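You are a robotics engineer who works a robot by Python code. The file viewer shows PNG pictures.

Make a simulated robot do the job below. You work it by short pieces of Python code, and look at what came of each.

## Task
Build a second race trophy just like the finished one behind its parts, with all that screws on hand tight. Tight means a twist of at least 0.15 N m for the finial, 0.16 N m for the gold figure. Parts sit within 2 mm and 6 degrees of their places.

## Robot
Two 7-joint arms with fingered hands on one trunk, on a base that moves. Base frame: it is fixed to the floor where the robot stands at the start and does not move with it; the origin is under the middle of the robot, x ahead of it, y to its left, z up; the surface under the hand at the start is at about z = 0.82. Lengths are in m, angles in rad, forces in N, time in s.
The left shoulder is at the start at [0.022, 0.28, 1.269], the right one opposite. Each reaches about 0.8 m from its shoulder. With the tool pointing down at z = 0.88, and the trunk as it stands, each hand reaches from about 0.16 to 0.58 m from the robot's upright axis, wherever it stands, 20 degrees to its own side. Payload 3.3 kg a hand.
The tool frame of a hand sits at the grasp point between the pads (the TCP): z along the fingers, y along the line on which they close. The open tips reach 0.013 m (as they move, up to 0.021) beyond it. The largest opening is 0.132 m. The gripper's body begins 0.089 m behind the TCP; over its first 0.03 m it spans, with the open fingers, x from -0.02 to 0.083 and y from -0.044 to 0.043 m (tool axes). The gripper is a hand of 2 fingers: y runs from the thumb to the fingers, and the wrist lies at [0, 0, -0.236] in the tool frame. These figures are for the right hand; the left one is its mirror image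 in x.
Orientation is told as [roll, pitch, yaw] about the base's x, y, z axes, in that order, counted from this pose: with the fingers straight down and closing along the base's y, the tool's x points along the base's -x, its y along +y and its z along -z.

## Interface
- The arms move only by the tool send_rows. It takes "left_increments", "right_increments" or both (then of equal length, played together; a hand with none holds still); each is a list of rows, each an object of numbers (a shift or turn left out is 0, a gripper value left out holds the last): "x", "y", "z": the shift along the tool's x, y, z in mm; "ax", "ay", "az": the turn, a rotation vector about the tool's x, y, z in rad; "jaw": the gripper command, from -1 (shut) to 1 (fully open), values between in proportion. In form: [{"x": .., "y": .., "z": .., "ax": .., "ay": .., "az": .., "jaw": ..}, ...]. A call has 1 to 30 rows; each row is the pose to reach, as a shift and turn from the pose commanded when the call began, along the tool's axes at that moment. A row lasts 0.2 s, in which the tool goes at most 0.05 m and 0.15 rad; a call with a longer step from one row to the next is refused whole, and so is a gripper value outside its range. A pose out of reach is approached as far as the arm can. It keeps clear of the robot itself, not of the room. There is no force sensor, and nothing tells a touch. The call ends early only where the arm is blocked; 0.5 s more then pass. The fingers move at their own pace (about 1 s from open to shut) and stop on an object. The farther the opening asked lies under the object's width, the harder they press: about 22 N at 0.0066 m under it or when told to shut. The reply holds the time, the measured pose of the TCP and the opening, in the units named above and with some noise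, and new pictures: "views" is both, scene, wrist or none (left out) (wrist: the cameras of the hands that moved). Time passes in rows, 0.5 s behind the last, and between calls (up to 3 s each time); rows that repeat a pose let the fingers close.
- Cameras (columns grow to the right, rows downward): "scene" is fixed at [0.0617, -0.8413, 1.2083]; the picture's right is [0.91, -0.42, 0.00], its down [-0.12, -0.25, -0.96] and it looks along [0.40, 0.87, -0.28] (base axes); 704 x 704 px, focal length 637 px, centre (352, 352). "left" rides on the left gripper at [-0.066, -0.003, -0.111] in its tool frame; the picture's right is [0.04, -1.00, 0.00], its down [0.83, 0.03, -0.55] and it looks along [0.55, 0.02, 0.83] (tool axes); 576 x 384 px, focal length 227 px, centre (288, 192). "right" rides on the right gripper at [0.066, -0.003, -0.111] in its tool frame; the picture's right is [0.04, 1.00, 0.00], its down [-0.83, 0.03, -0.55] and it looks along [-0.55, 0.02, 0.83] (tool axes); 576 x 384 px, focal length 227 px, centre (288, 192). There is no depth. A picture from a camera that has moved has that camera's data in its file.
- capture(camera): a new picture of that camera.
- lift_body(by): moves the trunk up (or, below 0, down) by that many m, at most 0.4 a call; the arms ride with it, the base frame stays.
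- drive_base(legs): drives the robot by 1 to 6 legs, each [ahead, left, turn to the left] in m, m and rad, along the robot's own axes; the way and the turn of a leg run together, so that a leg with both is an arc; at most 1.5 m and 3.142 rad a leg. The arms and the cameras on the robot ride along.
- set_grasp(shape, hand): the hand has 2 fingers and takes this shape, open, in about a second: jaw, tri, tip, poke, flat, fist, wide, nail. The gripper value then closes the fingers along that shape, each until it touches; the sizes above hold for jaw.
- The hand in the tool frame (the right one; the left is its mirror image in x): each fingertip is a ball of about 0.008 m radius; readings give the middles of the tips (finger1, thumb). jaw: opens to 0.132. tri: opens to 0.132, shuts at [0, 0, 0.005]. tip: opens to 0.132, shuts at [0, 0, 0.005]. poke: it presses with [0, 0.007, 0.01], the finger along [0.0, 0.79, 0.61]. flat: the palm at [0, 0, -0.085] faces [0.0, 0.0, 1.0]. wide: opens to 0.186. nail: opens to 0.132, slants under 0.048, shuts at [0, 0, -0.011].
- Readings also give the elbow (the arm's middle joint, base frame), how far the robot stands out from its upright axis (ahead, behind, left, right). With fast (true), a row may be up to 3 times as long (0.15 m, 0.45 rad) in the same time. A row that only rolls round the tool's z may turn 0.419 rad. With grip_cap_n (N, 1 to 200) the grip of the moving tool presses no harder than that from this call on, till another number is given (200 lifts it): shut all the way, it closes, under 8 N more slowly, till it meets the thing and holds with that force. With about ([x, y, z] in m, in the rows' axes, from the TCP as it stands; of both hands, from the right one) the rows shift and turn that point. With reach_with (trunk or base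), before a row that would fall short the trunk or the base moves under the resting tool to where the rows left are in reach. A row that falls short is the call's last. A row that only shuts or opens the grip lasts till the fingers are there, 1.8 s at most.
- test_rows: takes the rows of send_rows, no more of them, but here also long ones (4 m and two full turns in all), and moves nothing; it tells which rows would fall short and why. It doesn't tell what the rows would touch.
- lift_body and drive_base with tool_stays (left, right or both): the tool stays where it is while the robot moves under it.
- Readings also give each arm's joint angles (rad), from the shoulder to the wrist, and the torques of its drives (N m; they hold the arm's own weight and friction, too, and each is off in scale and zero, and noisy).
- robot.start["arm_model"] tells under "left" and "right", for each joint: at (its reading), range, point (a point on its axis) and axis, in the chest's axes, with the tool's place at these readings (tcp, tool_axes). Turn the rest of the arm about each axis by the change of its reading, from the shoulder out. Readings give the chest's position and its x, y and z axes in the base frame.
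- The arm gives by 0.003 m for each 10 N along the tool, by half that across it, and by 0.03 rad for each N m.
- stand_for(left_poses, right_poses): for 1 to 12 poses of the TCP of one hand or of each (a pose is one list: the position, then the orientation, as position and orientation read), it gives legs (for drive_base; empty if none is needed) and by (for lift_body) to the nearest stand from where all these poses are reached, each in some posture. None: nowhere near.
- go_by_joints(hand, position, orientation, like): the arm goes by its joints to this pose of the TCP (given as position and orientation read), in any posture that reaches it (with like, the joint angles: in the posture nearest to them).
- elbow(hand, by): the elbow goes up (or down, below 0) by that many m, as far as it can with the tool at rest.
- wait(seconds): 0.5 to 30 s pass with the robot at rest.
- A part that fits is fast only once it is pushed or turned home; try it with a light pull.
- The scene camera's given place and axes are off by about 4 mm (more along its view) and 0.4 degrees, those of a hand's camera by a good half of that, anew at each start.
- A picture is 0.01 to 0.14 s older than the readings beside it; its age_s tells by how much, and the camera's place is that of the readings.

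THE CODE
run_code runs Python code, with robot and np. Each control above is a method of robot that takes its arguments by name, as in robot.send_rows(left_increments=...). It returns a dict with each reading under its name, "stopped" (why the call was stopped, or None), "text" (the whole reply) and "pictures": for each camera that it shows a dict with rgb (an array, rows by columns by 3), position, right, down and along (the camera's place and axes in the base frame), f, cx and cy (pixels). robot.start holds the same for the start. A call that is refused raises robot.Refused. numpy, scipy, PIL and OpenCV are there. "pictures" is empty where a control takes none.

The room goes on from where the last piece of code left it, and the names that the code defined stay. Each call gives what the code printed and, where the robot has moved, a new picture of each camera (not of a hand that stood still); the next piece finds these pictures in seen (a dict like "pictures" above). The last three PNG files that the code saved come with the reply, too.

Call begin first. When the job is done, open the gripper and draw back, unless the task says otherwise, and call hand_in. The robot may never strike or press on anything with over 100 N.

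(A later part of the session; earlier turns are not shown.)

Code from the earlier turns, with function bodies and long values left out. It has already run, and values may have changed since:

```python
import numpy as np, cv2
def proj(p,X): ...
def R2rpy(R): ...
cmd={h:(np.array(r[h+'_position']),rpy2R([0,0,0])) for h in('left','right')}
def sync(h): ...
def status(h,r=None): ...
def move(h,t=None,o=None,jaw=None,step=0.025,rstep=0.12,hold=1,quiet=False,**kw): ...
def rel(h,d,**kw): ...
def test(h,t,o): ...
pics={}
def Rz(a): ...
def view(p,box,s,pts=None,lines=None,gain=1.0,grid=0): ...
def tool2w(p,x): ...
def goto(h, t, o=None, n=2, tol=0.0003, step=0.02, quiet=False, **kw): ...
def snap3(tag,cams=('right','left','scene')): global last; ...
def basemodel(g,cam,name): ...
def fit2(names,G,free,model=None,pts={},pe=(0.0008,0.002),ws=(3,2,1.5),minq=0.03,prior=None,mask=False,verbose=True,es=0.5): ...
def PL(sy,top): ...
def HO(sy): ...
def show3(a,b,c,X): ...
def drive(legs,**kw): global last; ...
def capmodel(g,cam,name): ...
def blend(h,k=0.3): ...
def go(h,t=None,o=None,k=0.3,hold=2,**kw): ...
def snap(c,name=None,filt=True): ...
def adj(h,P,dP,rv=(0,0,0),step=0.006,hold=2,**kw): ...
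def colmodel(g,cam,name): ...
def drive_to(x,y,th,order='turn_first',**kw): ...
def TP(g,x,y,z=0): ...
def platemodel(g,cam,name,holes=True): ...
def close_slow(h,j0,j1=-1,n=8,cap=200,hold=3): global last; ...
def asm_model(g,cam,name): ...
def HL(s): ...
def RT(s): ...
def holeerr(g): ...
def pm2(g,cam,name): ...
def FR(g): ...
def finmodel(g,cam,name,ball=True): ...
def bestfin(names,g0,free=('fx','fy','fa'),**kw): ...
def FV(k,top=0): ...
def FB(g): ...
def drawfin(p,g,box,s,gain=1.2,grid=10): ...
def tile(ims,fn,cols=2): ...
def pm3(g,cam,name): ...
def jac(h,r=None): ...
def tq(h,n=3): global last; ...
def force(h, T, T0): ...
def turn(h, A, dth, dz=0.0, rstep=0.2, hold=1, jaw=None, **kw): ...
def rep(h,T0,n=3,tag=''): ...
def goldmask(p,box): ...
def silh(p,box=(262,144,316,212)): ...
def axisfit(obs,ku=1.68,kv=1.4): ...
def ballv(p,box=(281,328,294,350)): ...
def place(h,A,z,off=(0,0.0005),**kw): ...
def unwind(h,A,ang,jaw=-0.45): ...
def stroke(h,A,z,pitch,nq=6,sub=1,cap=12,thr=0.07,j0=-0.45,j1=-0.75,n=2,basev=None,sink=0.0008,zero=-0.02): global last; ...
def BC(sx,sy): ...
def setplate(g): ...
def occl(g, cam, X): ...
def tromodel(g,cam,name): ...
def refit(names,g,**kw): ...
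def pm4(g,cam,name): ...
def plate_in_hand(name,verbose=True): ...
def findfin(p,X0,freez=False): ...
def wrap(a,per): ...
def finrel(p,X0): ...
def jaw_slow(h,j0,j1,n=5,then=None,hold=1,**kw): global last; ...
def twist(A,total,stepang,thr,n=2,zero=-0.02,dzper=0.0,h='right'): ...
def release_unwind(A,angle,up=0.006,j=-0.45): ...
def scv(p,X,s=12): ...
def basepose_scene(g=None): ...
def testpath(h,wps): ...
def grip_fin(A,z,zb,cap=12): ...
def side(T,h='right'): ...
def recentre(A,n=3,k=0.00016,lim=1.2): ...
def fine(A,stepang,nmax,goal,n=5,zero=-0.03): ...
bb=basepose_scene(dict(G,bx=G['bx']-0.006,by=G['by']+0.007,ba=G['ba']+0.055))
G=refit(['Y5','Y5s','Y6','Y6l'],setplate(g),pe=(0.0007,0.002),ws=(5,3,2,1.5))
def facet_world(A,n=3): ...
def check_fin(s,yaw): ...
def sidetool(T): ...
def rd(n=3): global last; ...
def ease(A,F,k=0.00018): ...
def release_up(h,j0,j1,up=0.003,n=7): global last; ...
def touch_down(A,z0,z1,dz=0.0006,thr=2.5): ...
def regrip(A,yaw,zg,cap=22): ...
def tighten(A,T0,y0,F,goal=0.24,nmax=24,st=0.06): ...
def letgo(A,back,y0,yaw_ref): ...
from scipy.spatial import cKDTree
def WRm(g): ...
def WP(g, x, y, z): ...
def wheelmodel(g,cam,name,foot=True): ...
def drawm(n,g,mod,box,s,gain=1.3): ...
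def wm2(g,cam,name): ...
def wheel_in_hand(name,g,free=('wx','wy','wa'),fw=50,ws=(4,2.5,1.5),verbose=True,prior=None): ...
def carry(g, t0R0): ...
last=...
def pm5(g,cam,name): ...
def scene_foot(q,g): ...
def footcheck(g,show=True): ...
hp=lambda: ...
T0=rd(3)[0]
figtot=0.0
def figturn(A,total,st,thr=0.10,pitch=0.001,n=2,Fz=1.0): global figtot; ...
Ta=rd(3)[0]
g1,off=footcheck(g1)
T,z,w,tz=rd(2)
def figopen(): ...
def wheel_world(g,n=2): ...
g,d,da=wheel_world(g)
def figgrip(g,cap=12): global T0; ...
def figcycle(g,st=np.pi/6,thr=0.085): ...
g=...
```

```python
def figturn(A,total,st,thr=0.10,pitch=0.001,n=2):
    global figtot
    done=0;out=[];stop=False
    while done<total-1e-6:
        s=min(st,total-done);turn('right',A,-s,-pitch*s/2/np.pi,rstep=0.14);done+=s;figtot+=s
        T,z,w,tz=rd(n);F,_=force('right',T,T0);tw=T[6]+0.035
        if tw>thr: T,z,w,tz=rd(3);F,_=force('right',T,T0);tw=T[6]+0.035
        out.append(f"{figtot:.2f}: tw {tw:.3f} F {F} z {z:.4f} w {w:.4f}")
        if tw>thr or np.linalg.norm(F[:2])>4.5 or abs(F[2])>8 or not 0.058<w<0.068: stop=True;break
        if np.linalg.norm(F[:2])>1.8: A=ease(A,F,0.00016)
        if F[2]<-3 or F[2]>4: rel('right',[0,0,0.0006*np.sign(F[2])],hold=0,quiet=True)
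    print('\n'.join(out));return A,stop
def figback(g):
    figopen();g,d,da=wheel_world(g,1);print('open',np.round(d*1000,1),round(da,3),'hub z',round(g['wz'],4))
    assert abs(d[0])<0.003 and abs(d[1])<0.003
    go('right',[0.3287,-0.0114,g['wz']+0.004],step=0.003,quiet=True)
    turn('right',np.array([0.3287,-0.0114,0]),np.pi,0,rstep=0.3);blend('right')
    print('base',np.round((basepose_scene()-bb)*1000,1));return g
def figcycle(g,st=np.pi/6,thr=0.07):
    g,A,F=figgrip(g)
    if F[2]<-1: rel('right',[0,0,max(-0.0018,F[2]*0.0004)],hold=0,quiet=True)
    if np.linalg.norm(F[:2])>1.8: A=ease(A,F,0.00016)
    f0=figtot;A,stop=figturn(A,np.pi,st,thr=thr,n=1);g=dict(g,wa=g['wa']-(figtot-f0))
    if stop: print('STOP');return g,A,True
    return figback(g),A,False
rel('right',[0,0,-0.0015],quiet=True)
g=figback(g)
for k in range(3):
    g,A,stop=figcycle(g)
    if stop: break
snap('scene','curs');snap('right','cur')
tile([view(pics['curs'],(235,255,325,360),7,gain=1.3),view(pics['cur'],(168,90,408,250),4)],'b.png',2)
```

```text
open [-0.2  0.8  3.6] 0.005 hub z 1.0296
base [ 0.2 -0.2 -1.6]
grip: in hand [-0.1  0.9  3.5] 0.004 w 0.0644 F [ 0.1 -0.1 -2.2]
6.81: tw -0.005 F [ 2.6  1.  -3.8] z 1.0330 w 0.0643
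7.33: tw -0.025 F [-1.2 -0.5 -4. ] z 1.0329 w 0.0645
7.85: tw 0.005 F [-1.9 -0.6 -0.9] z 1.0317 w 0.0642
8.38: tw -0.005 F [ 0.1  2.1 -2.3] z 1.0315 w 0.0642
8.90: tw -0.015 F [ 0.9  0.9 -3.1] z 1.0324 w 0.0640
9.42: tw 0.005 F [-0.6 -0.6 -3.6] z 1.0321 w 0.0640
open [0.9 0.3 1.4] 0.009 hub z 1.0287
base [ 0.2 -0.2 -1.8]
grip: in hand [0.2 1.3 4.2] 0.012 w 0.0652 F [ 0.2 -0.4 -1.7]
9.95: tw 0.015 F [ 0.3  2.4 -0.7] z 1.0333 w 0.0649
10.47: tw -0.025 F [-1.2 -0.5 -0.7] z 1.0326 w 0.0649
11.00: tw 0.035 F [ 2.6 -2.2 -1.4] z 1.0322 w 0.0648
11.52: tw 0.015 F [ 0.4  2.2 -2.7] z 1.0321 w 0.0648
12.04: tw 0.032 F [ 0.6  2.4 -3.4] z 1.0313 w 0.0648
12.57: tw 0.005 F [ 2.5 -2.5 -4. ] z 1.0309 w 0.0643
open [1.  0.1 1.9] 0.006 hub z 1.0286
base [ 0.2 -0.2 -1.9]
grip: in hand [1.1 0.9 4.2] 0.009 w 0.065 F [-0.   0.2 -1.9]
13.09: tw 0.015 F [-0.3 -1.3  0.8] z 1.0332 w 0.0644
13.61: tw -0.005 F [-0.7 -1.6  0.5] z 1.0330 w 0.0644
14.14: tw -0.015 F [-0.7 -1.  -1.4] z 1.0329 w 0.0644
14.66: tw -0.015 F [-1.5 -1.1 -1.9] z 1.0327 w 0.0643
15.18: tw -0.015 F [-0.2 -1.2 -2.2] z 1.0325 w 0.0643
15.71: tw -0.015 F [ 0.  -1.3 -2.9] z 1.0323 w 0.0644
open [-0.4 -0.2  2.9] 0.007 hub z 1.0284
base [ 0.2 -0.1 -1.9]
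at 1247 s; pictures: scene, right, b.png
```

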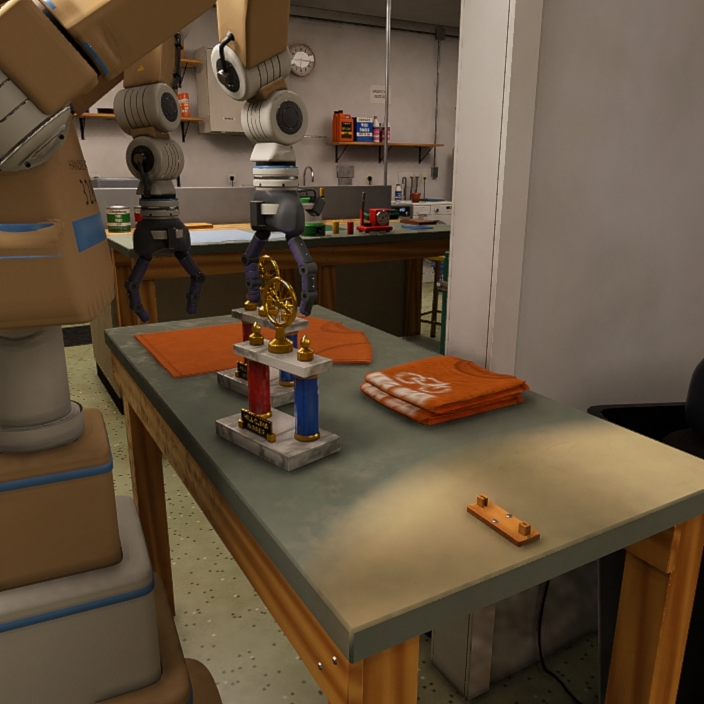

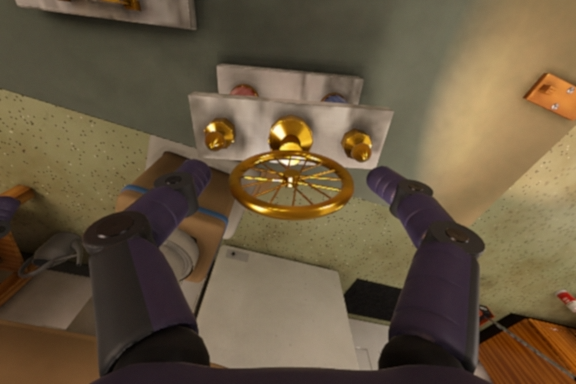

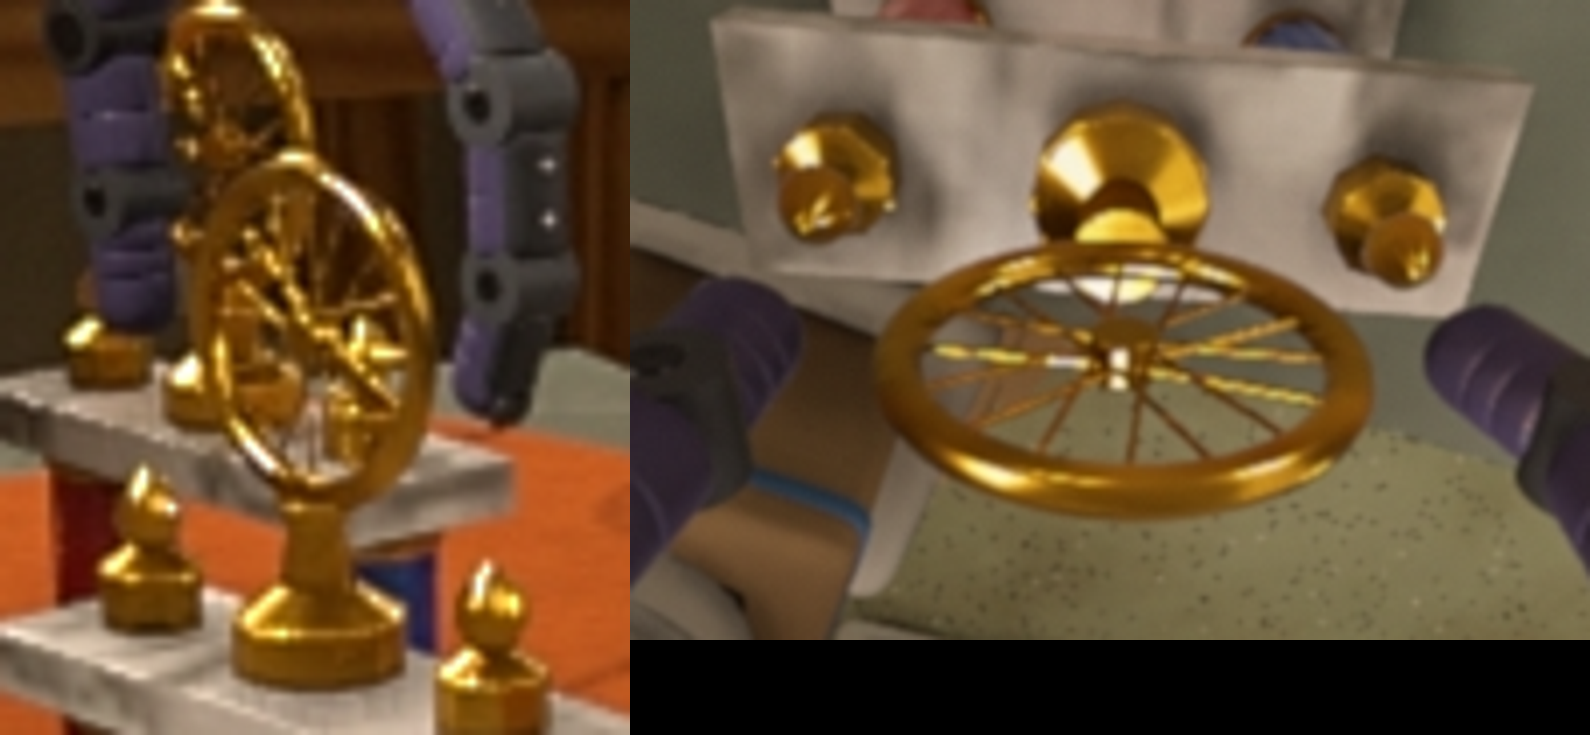

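```python
for k in range(4):
    g,A,stop=figcycle(g,st=np.pi/8 if k<2 else np.pi/12,thr=0.065)
    if stop: break
snap('scene','curs');snap('right','cur');status('right')
tile([view(pics['curs'],(235,255,325,360),7,gain=1.3),view(pics['cur'],(168,90,408,250),4)],'b.png',2)
```

```text
grip: in hand [-0.1  1.2  4.7] 0.006 w 0.0645 F [-2.1  2.5 -4. ]
16.10: tw -0.005 F [-1.7 -0.7  1.2] z 1.0305 w 0.0645
16.49: tw 0.015 F [-1.4 -0.8 -0.2] z 1.0304 w 0.0644
16.89: tw 0.035 F [ 2.4  1.1 -1.8] z 1.0299 w 0.0645
17.28: tw 0.005 F [-1.1 -0.7 -4. ] z 1.0301 w 0.0644
17.67: tw 0.005 F [ 1.1  1.5 -2.2] z 1.0296 w 0.0644
18.06: tw -0.015 F [-1.  -0.9 -2.2] z 1.0301 w 0.0640
18.46: tw 0.035 F [-2.2 -1.3  0.3] z 1.0298 w 0.0639
18.85: tw 0.005 F [ 1.3 -2.3 -2.4] z 1.0299 w 0.0639
open [0.9 0.1 1. ] 0.012 hub z 1.0289
base [ 0.2 -0.1 -1.3]
grip: in hand [0.9 1.6 4.4] 0.007 w 0.0647 F [-0.8 -0.2 -1. ]
19.24: tw 0.005 F [ 0.1  2.4 -3.2] z 1.0320 w 0.0650
19.63: tw -0.005 F [-0.1  2.5 -3.8] z 1.0325 w 0.0650
20.03: tw 0.015 F [ 0.2 -3.6 -0.8] z 1.0310 w 0.0648
20.42: tw 0.015 F [ 0.8 -1.7 -1.7] z 1.0309 w 0.0648
20.81: tw -0.005 F [ 0.1  1.5 -2.3] z 1.0308 w 0.0648
21.21: tw -0.015 F [-1.1 -0.6 -2.8] z 1.0307 w 0.0648
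21.60: tw -0.005 F [-1.6 -0.7 -2.9] z 1.0306 w 0.0648
21.99: tw -0.015 F [-0.6 -1.  -3.7] z 1.0305 w 0.0648
open [0.1 0.7 3. ] 0.013 hub z 1.0275
base [ 0.3 -0.1 -1.7]
grip: in hand [2.  0.2 3.1] 0.012 w 0.0648 F [ 0.1  1.6 -2.9]
22.25: tw 0.005 F [ 0.3  1.6 -3.5] z 1.0304 w 0.0649
22.51: tw -0.005 F [ 0.   2.1 -0.9] z 1.0298 w 0.0643
22.78: tw 0.005 F [-1.5 -1.  -0.5] z 1.0297 w 0.0645
23.04: tw 0.025 F [ 3.5  0.6 -1.9] z 1.0297 w 0.0644
23.30: tw 0.005 F [ 0.7  2.  -1.6] z 1.0296 w 0.0644
23.56: tw -0.005 F [-1.4 -1.  -1.3] z 1.0295 w 0.0644
23.82: tw 0.015 F [-1.2 -0.5 -2.6] z 1.0290 w 0.0644
24.09: tw -0.005 F [-0.3 -0.9 -4.3] z 1.0292 w 0.0645
24.35: tw 0.005 F [-1.2 -0.1 -2.4] z 1.0288 w 0.0644
24.61: tw 0.005 F [-0.3  1.8 -3.5] z 1.0287 w 0.0644
24.87: tw 0.118 F [ 0.   1.6 -2.6] z 1.0285 w 0.0639
STOP
right t=1328.2 pos[ 0.3295 -0.0115  1.0285] rpy[-0.002  0.     0.682] w=0.0639 err_mm[-0.2 -1.1  0.4] err_rad[-0.001  0.     0.005] q[ 2.07  0.16 -1.89  1.92 -1.18  0.36  1.08] tq[12.47, 1.47, 5.0, -2.37, -0.49, -0.26, 0.08]
at 1328 s; pictures: scene, right, b.png
```

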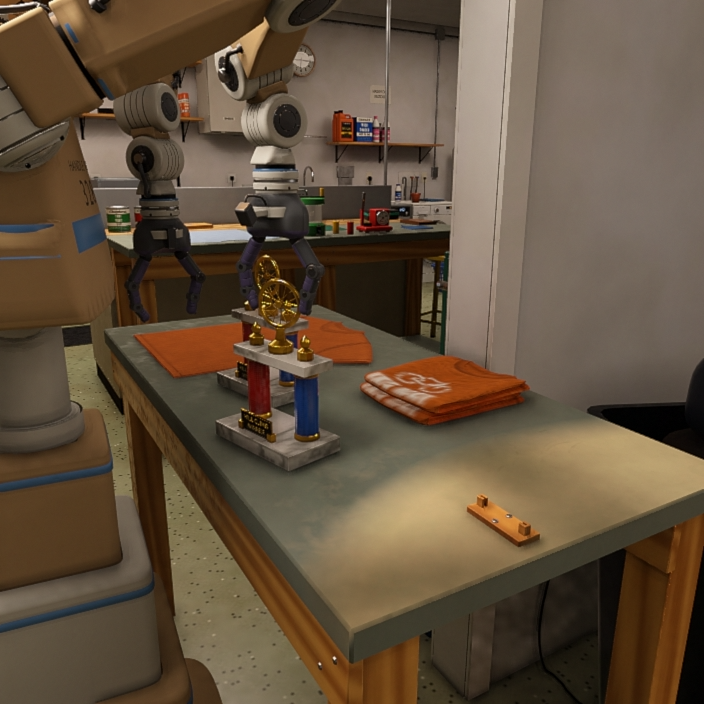

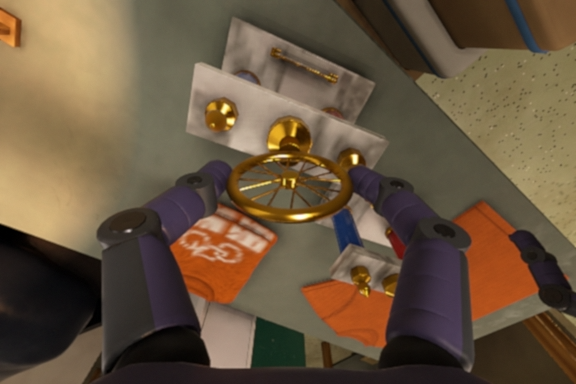

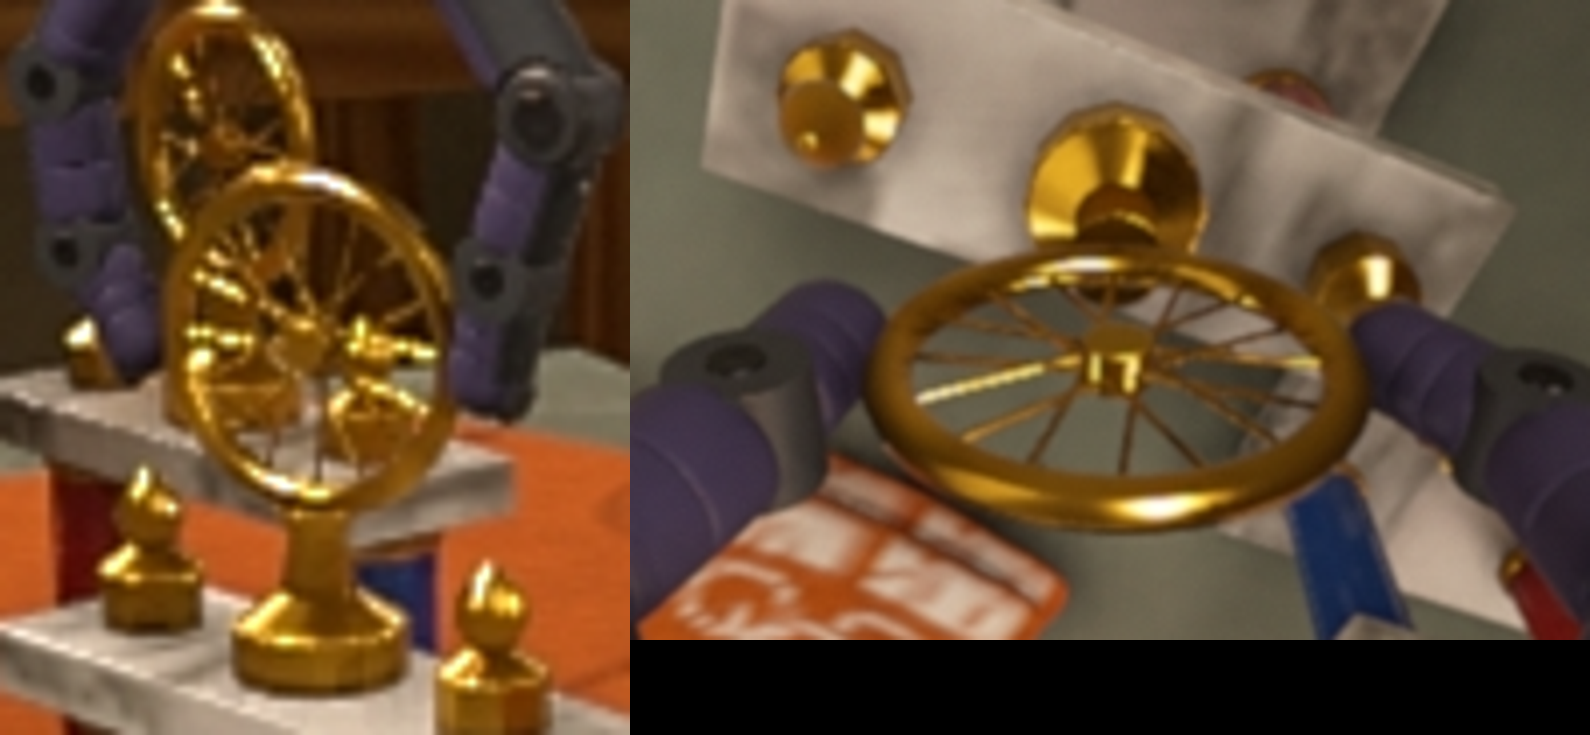

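```python
def figangle(g):
    g,d,da=wheel_in_hand('cur',g,('wx','wy','wz','wa'),fw=52,ws=(3,2,1.5),verbose=False)
    gp=fit2(['cur'],G,['tx','ty','tz','ta'],pm5,pe=None,ws=(4,2.5,1.5),verbose=False,prior=dict(tx=.001,ty=.001,tz=.0005,ta=.02))
    return g,d,da,wrap(g['wa']-np.pi/2-gp['ta'],np.pi),gp['ta']
g=dict(g,wa=R2rpy(cmd['right'][1])[2]-np.pi/2,wz=1.026)
jaw_slow('right',-0.16,-0.22,2,hold=2,grip_cap_n=17)
rel('right',[0,0,-0.001],quiet=True)
def figfine(g,A,st,nmax,goal):
    global figtot
    for i in range(nmax):
        turn('right',A,-st,0);figtot+=st;g=dict(g,wa=g['wa']-st*0.7)
        T,z,w,tz=rd(4);F,_=force('right',T,T0);tw=T[6]+0.035
        g,d,da,ang,ta=figangle(g);db=basepose_scene()-bb
        print(f"{figtot:.2f} tw {tw:.3f} F {F} w {w:.4f} hand {np.round(d*1000,1)} lag {da:.3f} wheel-vs-plate {ang:.3f} plate {ta:.3f} base {np.round(db*1000,1)}")
        if tw>goal or ang<0.0 or np.linalg.norm(F[:2])>4.5 or abs(F[2])>8 or abs(db[2])>0.02 or abs(d[0])>0.002 or da>0.08: break
        if np.linalg.norm(F[:2])>1.8: A=ease(A,F,0.00016)
        if F[2]<-2: rel('right',[0,0,-0.0005],hold=0,quiet=True)
    return g,A
g,A=figfine(g,A,0.04,10,0.25)
snap('scene','curs')
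tile([view(pics['curs'],(235,255,325,360),7,gain=1.3),drawm('cur',g,wm2,(168,90,408,250),4)],'b.png',2)
```

```text
24.91 tw 0.145 F [-0.5 -1.  -0.1] w 0.0632 hand [-0.1  0.5  2.1] lag 0.019 wheel-vs-plate 0.307 plate 0.349 base [ 0.3 -0.1 -1.6]
24.95 tw 0.180 F [-0.5 -0.8  0.1] w 0.0632 hand [-0.   0.5  1.9] lag 0.020 wheel-vs-plate 0.270 plate 0.347 base [ 0.3 -0.1 -1.9]
24.99 tw 0.200 F [-0.7 -0.4 -0. ] w 0.0632 hand [0.1 0.6 1.7] lag 0.023 wheel-vs-plate 0.231 plate 0.349 base [ 0.3 -0.1 -2.4]
25.03 tw 0.233 F [-1.  -0.4 -0.2] w 0.0632 hand [0.2 0.6 1.5] lag 0.025 wheel-vs-plate 0.217 plate 0.325 base [ 0.3 -0.1 -2.5]
25.07 tw 0.243 F [-0.8 -0.4 -0.1] w 0.0632 hand [0.2 0.6 1.7] lag 0.026 wheel-vs-plate 0.183 plate 0.321 base [ 0.3 -0.1 -2.7]
25.11 tw 0.263 F [-1.  -0.6 -0.5] w 0.0632 hand [0.4 0.5 1.4] lag 0.031 wheel-vs-plate 0.149 plate 0.319 base [ 0.3 -0.  -3.1]
at 1345 s; pictures: scene, right, b.png
```

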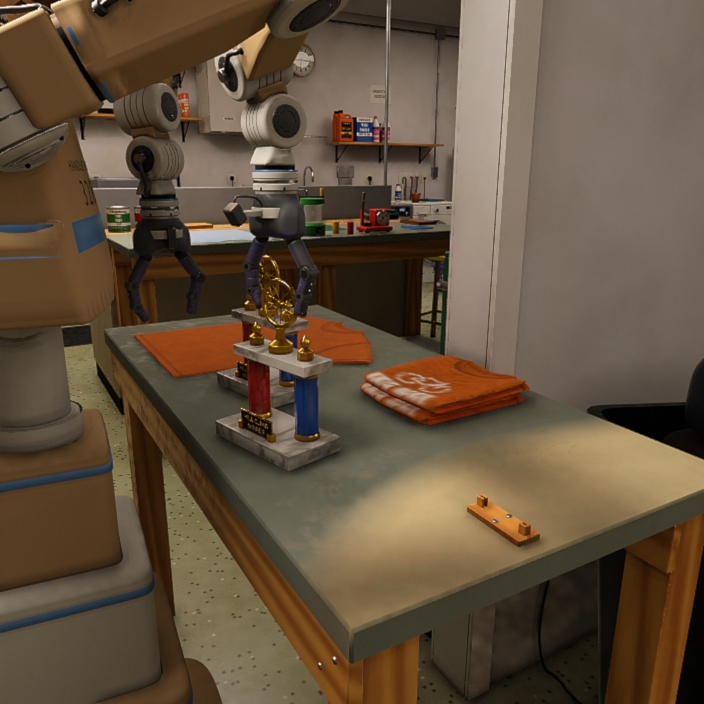

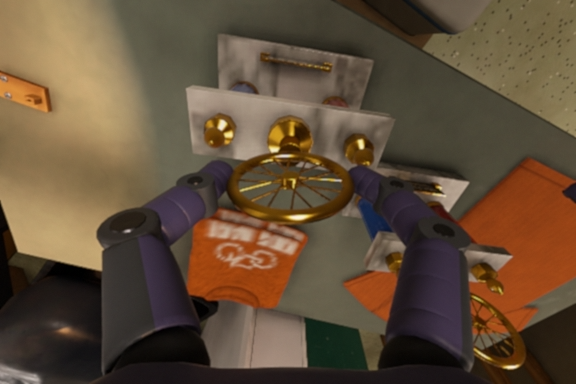

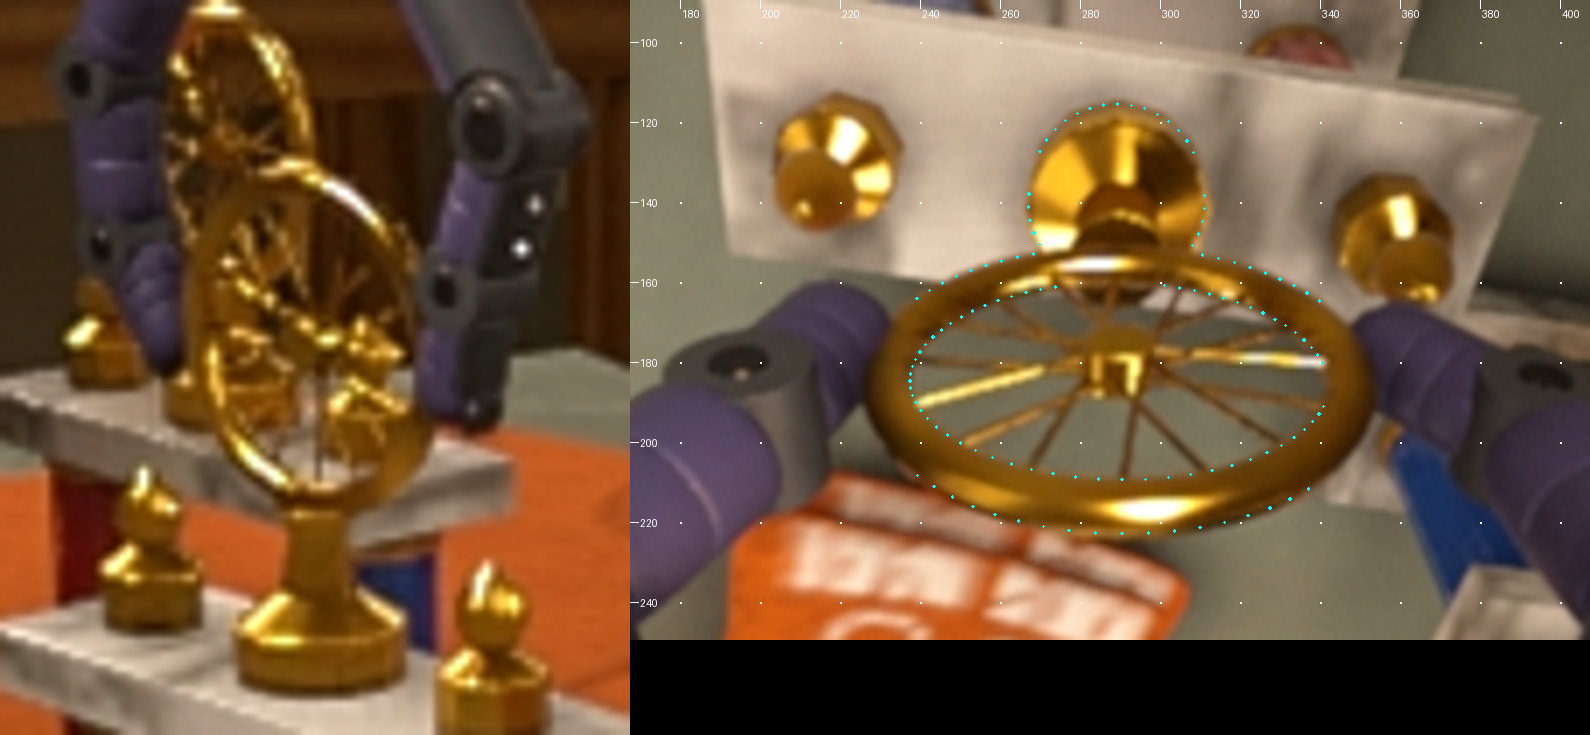

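```python
turn('right',A,0.025,0);T,z,w,tz=rd(2);print('unloaded',T[6]+0.035)
figopen();g,d,da=wheel_world(g);print(np.round(d*1000,1),da,'wheel yaw',wrap(g['wa']-np.pi/2,np.pi),'hub',g['wx'],g['wy'],g['wz'])
go('right',[0.3287,-0.0114,1.031],quiet=True)
ns=[]
for i,yaw in enumerate((0.4,1.2,1.93,2.7,3.5)):
    turn('right',np.array([0.3287,-0.0114,0]),yaw-R2rpy(cmd['right'][1])[2]%(2*np.pi),0,rstep=0.3);go('right',[0.3287,-0.0114,1.031],[0,0,yaw],quiet=True)
    snap('right','k%d'%i);pics['k%d'%i]['fw']=68;ns.append('k%d'%i)
snap('scene','kS')
def pm6(g_,cam,name):
    X,T,k=platemodel(g_,cam,name,False);uv=proj(cam,X)
    ph=np.arange(72)*2*np.pi/72;C=proj(cam,WP(g,g['wR']*np.cos(ph),0*ph,g['wR']*np.sin(ph)))
    k&=cKDTree(C).query(uv)[0]>10
    import cv2
    hull=cv2.convexHull(C.astype(np.float32));k&=np.array([cv2.pointPolygonTest(hull,(float(u),float(v)),False)<0 for u,v in uv])
    k&=~((uv[:,1]>155)&(abs(uv[:,0]-289)>72)&(abs(uv[:,0]-289)<210))&~(np.hypot(uv[:,0]-288,uv[:,1]-139)<28)
    return X,T,k
for n in ns:
    gp=fit2([n],G,['tx','ty','tz','ta'],pm6,pe=None,ws=(4,2.5,1.5),verbose=False,prior=dict(tx=.001,ty=.001,tz=.0005,ta=.03))
    gw=fit2([n],g,['wx','wy','wz','wa'],wm2,pe=None,ws=(4,2.5,1.5),verbose=False)
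    print(n,'plate',np.round([gp[k] for k in('tx','ty','tz','ta')],4),'wheel',np.round([gw[k] for k in('wx','wy','wz')],4),round(wrap(gw['wa']-np.pi/2,np.pi),3))
gp=fit2(ns,G,['tx','ty','tz','ta'],pm6,ws=(4,2.5,1.5))
tile([drawm(n,gp,pm6,(150,40,430,240),3.2) for n in ns],'b.png',2)
```

```text
unloaded 0.13
[0.9 0.4 0. ] 0.02251938498891337 wheel yaw 0.4846125032820874 hub 0.32873740009434593 -0.01041202236667773 1.0270554464025141
k0 plate [ 0.3289 -0.0111  0.957   0.3472] wheel [ 0.3289 -0.0112  1.0267] 0.477
k1 plate [ 0.3283 -0.0112  0.9569  0.3513] wheel [ 0.3292 -0.0116  1.0259] 0.482
k2 plate [ 0.3291 -0.0118  0.9569  0.3514] wheel [ 0.328  -0.0096  1.0228] 0.523
k3 plate [ 0.3299 -0.0122  0.9567  0.3569] wheel [ 0.3295 -0.012   1.0247] 0.479
k4 plate [ 0.3289 -0.0121  0.9567  0.3527] wheel [ 0.3294 -0.012   1.0265] 0.483
{'tx': (0.3291, 0.0004), 'ty': (-0.0117, 0.0004), 'tz': (0.9567, 0.0004), 'ta': (0.3509, 0.0014)}
k0 39 med 0.1 e [ 0.1 -0.4 -0.2 -0.9 -0.3  1.1] pts []
k1 47 med 0.21 e [ 0.6 -0.4  0.1 -0.  -0.3 -0.4] pts []
k2 63 med 0.08 e [-0.1  0.1 -0.1 -0.2 -0.  -0.2] pts []
k3 38 med 0.19 e [-0.9  0.3  0.   0.5  1.  -0.2] pts []
k4 43 med 0.1 e [ 0.2  0.3  0.1  0.2 -0.  -0.7] pts []
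at 1359 s; pictures: scene, right, b.png
```

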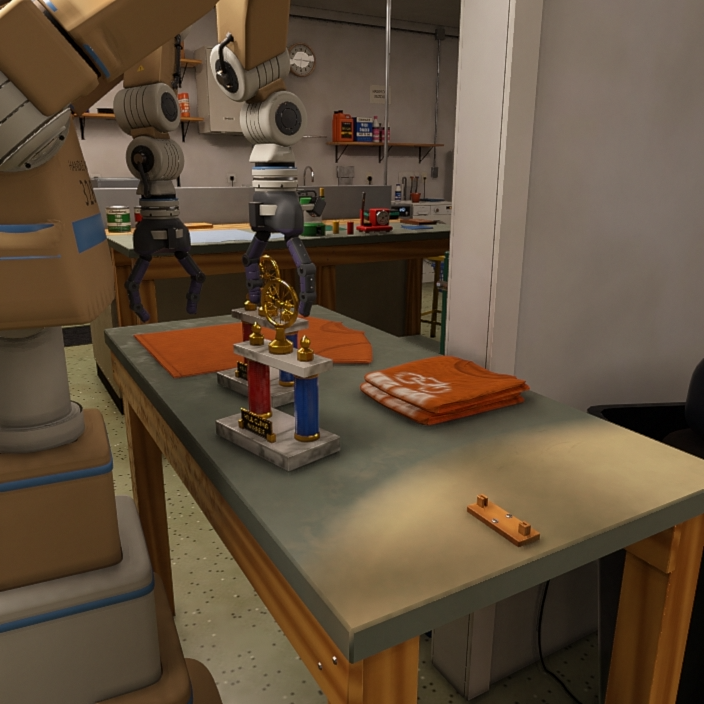

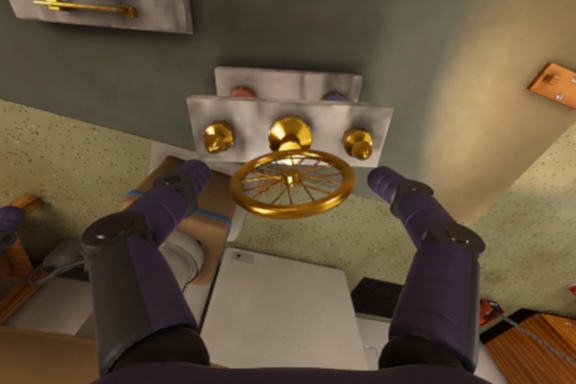

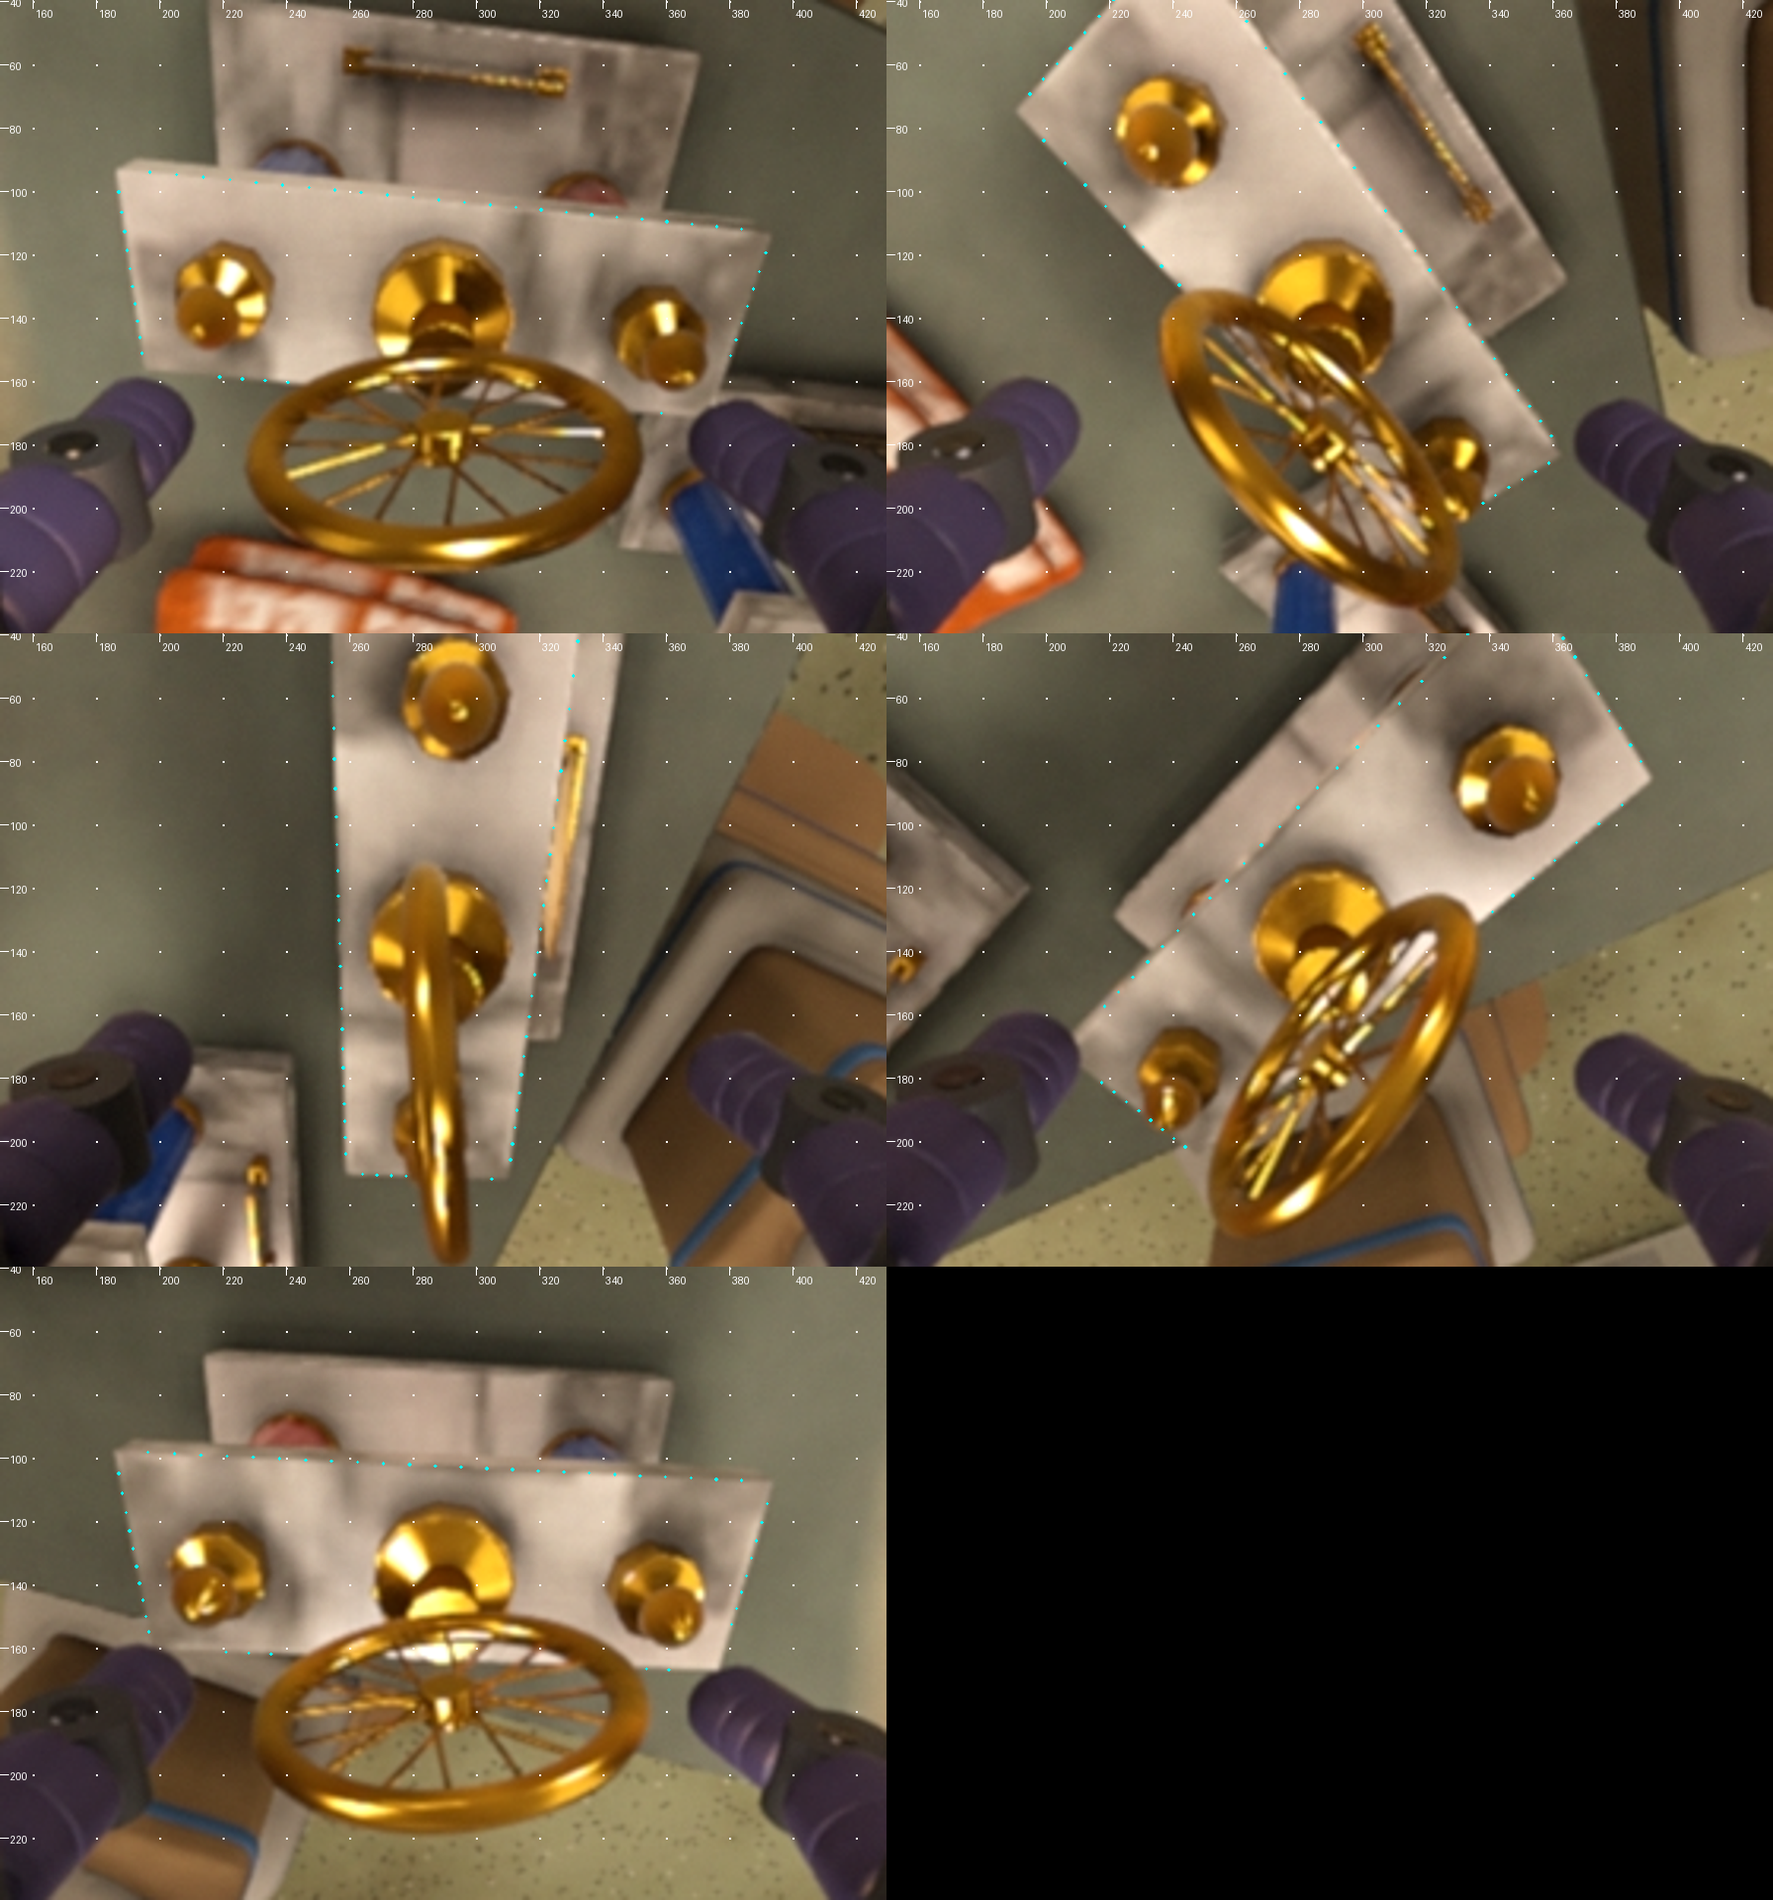

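```python
G.update({k:gp[k] for k in('tx','ty','ta')});S=np.array([G['tx'],G['ty'],G['tz']])
sync('left');print(test('left',[0.21,0.208,1.12],[0,0,1.87]))
go('left',[0.21,0.208,1.12],[0,0,1.87],quiet=True)
print(test('left',[0.385,0.225,1.12],[0,0,1.87]))
go('left',[0.385,0.225,1.12],[0,0,1.87],jaw=0.6,quiet=True);snap('left','r0')
go('left',[0.385,0.225,1.12],[0,0,1.0],quiet=True);snap('left','r1')
go('left',[0.385,0.225,1.12],[0,0,0.2],quiet=True);snap('left','r2');status('left')
tile([view(pics[n],(150,20,430,240),3.2,grid=20) for n in('r0','r1','r2')],'b.png',2)
```

```text
every row is in reach
left fingertips at the last pose, as now bent (base frame): [[0.171, 0.195, 1.115], [0.249, 0.219, 1.115]]
every row is in reach
left fingertips at the last pose, as now bent (base frame): [[0.346, 0.212, 1.115], [0.424, 0.236, 1.115]]
left t=1367.3 pos[0.3851 0.2244 1.119 ] rpy[-0.002  0.005  0.204] w=0.1043 err_mm[ 0.1 -0.4 -0.7] err_rad[-0.002  0.003  0.003] q[ 2.46  0.1  -2.27  1.71 -0.86  0.79 -1.35] tq[10.93, 1.92, 3.21, -3.77, -0.01, -0.03, 0.08]
at 1367 s; pictures: scene, left, b.png
```

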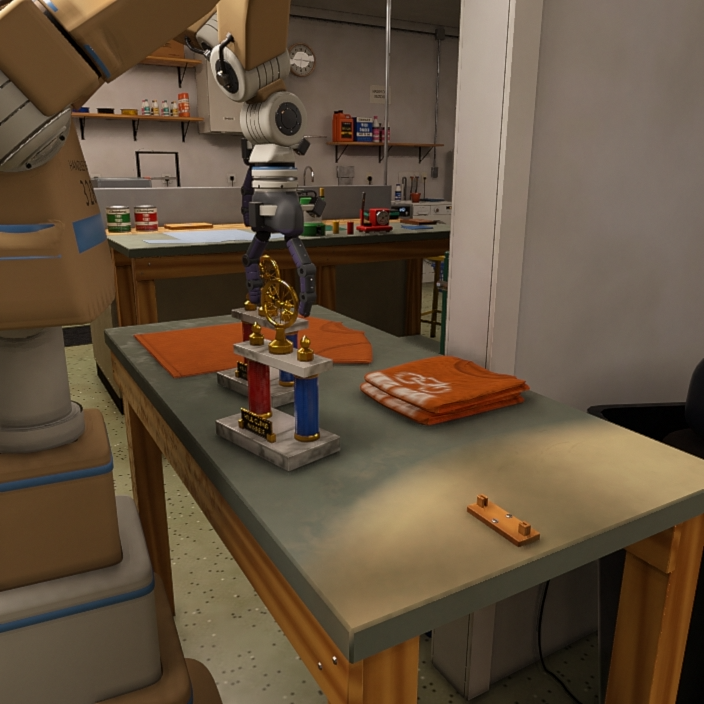

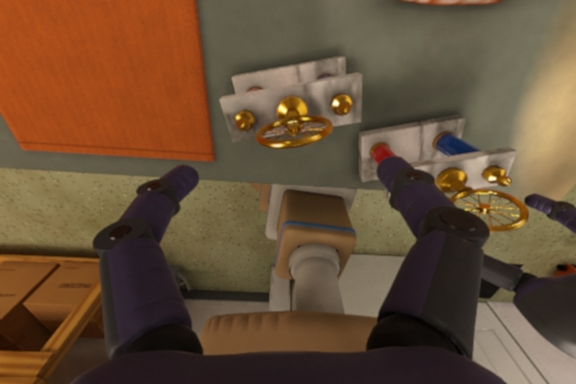

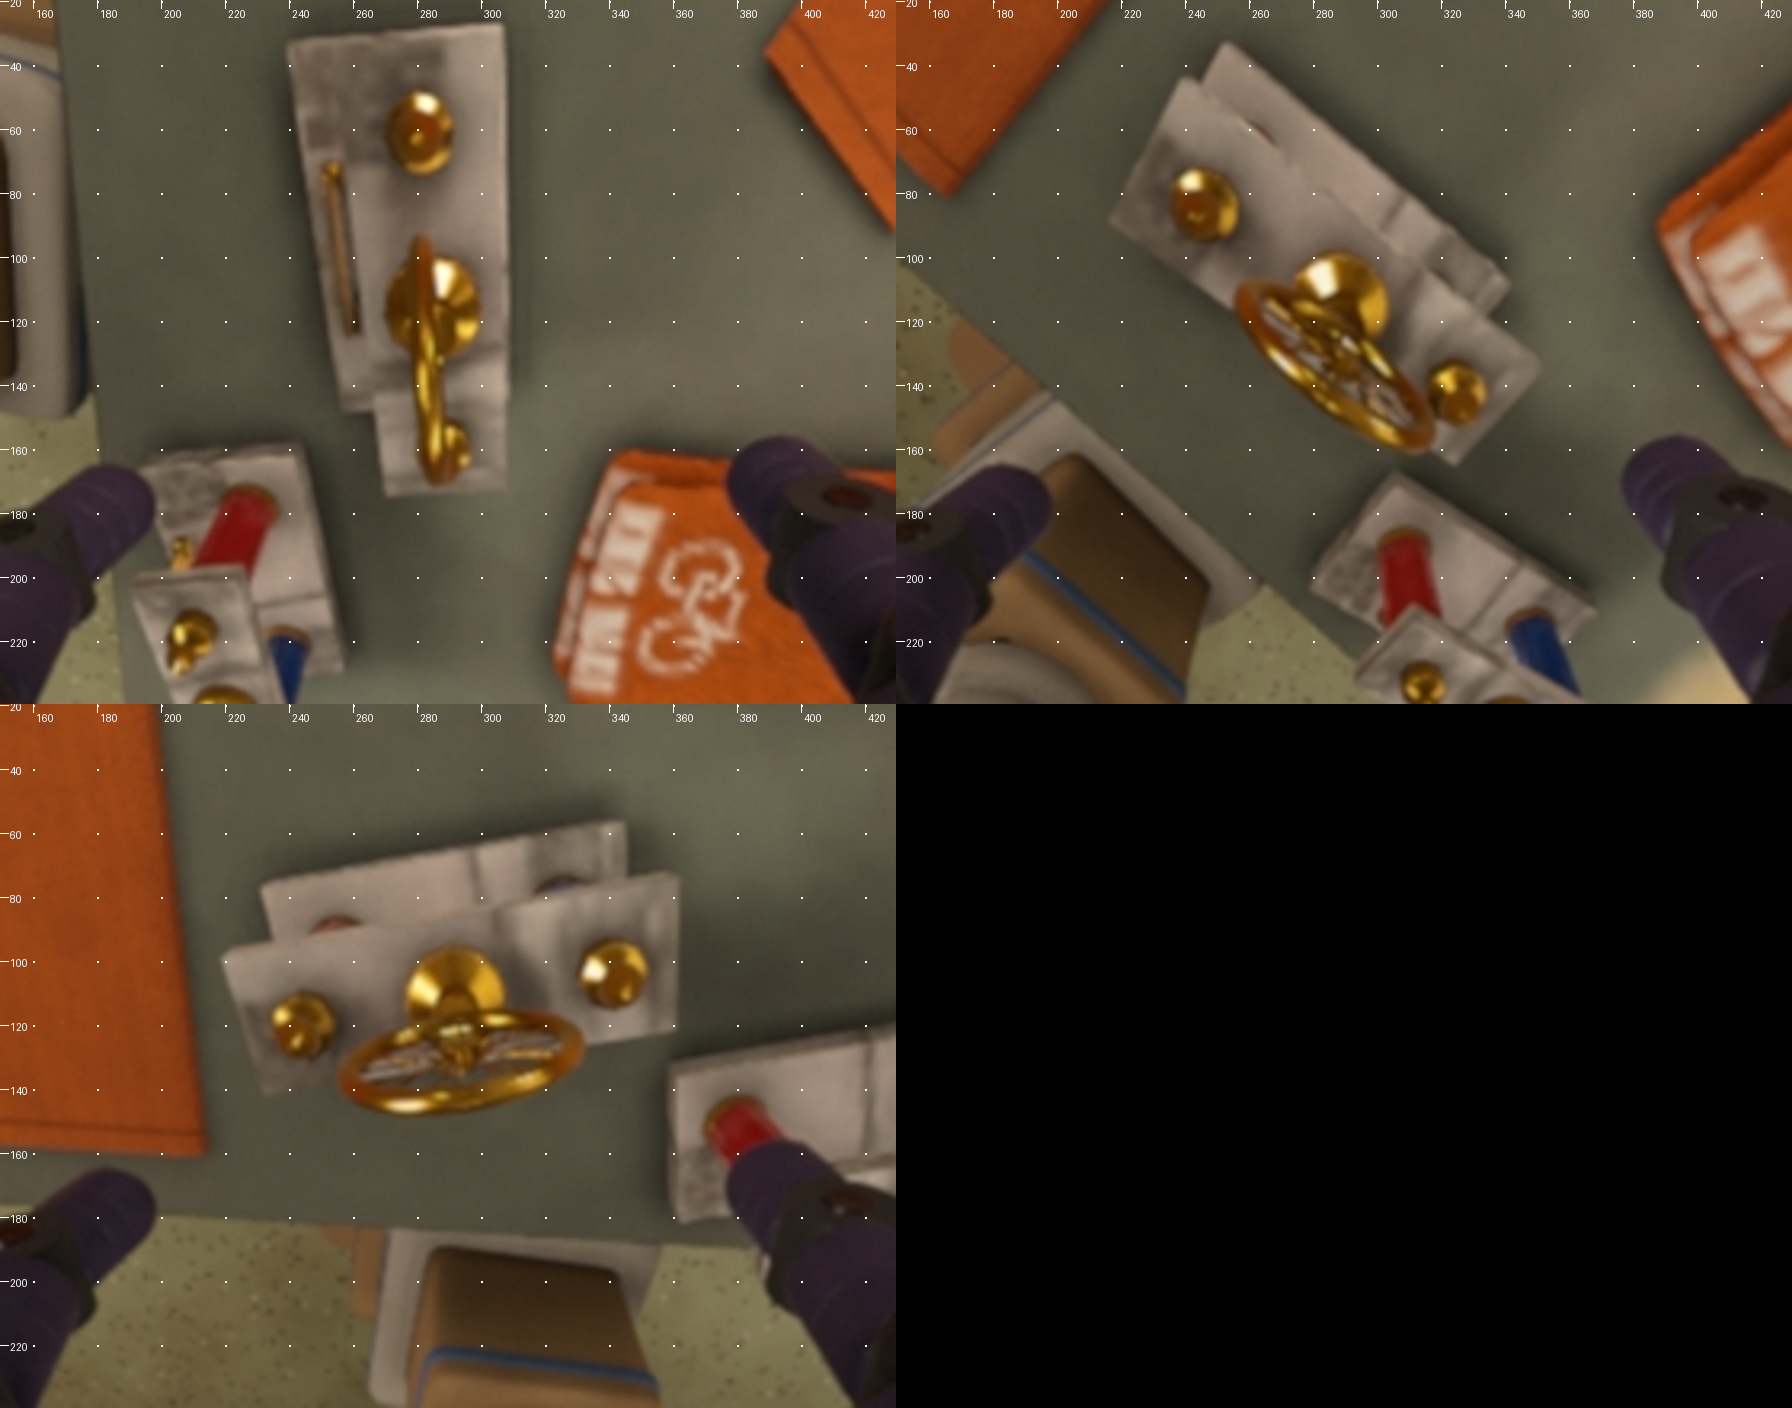

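```python
go('left',[0.24,0.30,1.12],[0,0,0.6],jaw=1,quiet=True)
turn('right',np.array([0.3290,-0.0116,0]),0.481+0.02-R2rpy(cmd['right'][1])[2]%(2*np.pi),0,rstep=0.3)
go('right',[0.3290,-0.0116,1.031],[0,0,0.50],quiet=True)
g=dict(g,wx=0.329,wy=-0.0116,wz=1.0263)
g,A,F=figgrip(g,cap=17)
jaw_slow('right',-0.16,-0.22,2,hold=1)
for i in range(4):
    T,z,w,tz=rd(2);F,_=force('right',T,T0);print(F,round(T[6]+0.035,3))
    if np.linalg.norm(F[:2])>1.5: A=ease(A,F,0.00016)
    if F[2]>1.5: break
    rel('right',[0,0,-0.0008],quiet=True)
ta_plate=0.351
for i in range(9):
    turn('right',A,-0.02,0);figtot+=0.02
    T,z,w,tz=rd(4);F,_=force('right',T,T0);tw=T[6]+0.035
    g,d,da=wheel_in_hand('cur',g,('wx','wy','wz','wa'),fw=52,ws=(3,2,1.5),verbose=False);db=basepose_scene()-bb
    ang=wrap(g['wa']-np.pi/2-(bb[2]+db[2]),np.pi)
    print(f"tw {tw:.3f} F {F} w {w:.4f} hand {np.round(d*1000,1)} lag {da:.3f} wheel-vs-base {ang:.3f} base {np.round(db*1000,1)}")
    if tw>0.315 or ang<0.03 or np.linalg.norm(F[:2])>4.5 or abs(F[2])>8 or abs(db[2])>0.03 or abs(d[0])>0.002 or da>0.08: break
    if np.linalg.norm(F[:2])>1.8: A=ease(A,F,0.00016)
```

```text
grip: in hand [0.4 1.2 4.3] -0.027 w 0.0641 F [ 0.5 -0.5 -6.5]
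[ 0.4 -0.6 -6.1] 0.015
[ 0.4 -0.7 -6. ] 0.015
[ 2.6 -1.8 -1.8] 0.015
[ 0.9 -0.8 -0.7] 0.005
tw 0.158 F [ 0.5 -1.   3.5] w 0.0637 hand [0.1 0.1 2.5] lag 0.018 wheel-vs-base 0.123 base [ 0.3 -0.1 -3.4]
tw 0.272 F [ 0.6 -0.5  0.9] w 0.0639 hand [-0.   0.1  2.9] lag 0.029 wheel-vs-base 0.113 base [ 0.3 -0.1 -3.3]
tw 0.285 F [ 0.5 -0.6  2.8] w 0.0639 hand [-0.2  0.1  2.9] lag 0.030 wheel-vs-base 0.095 base [ 0.3 -0.1 -4. ]
tw 0.292 F [ 0.5 -0.6  3.5] w 0.0637 hand [-0.2  0.2  3. ] lag 0.029 wheel-vs-base 0.075 base [ 0.3 -0.  -4. ]
tw 0.297 F [ 0.1 -0.4  3.8] w 0.0637 hand [-0.1  0.2  2.7] lag 0.030 wheel-vs-base 0.056 base [ 0.3 -0.  -4.4]
tw 0.295 F [ 0.7 -0.   0.1] w 0.0637 hand [-0.3  0.1  3.3] lag 0.031 wheel-vs-base 0.037 base [ 0.3 -0.  -4.8]
tw 0.287 F [ 0.6 -0.4  2.7] w 0.0634 hand [-0.4  0.1  3.2] lag 0.031 wheel-vs-base 0.018 base [ 0.3 -0.1 -5. ]
at 1405 s; pictures: scene, right, left
```

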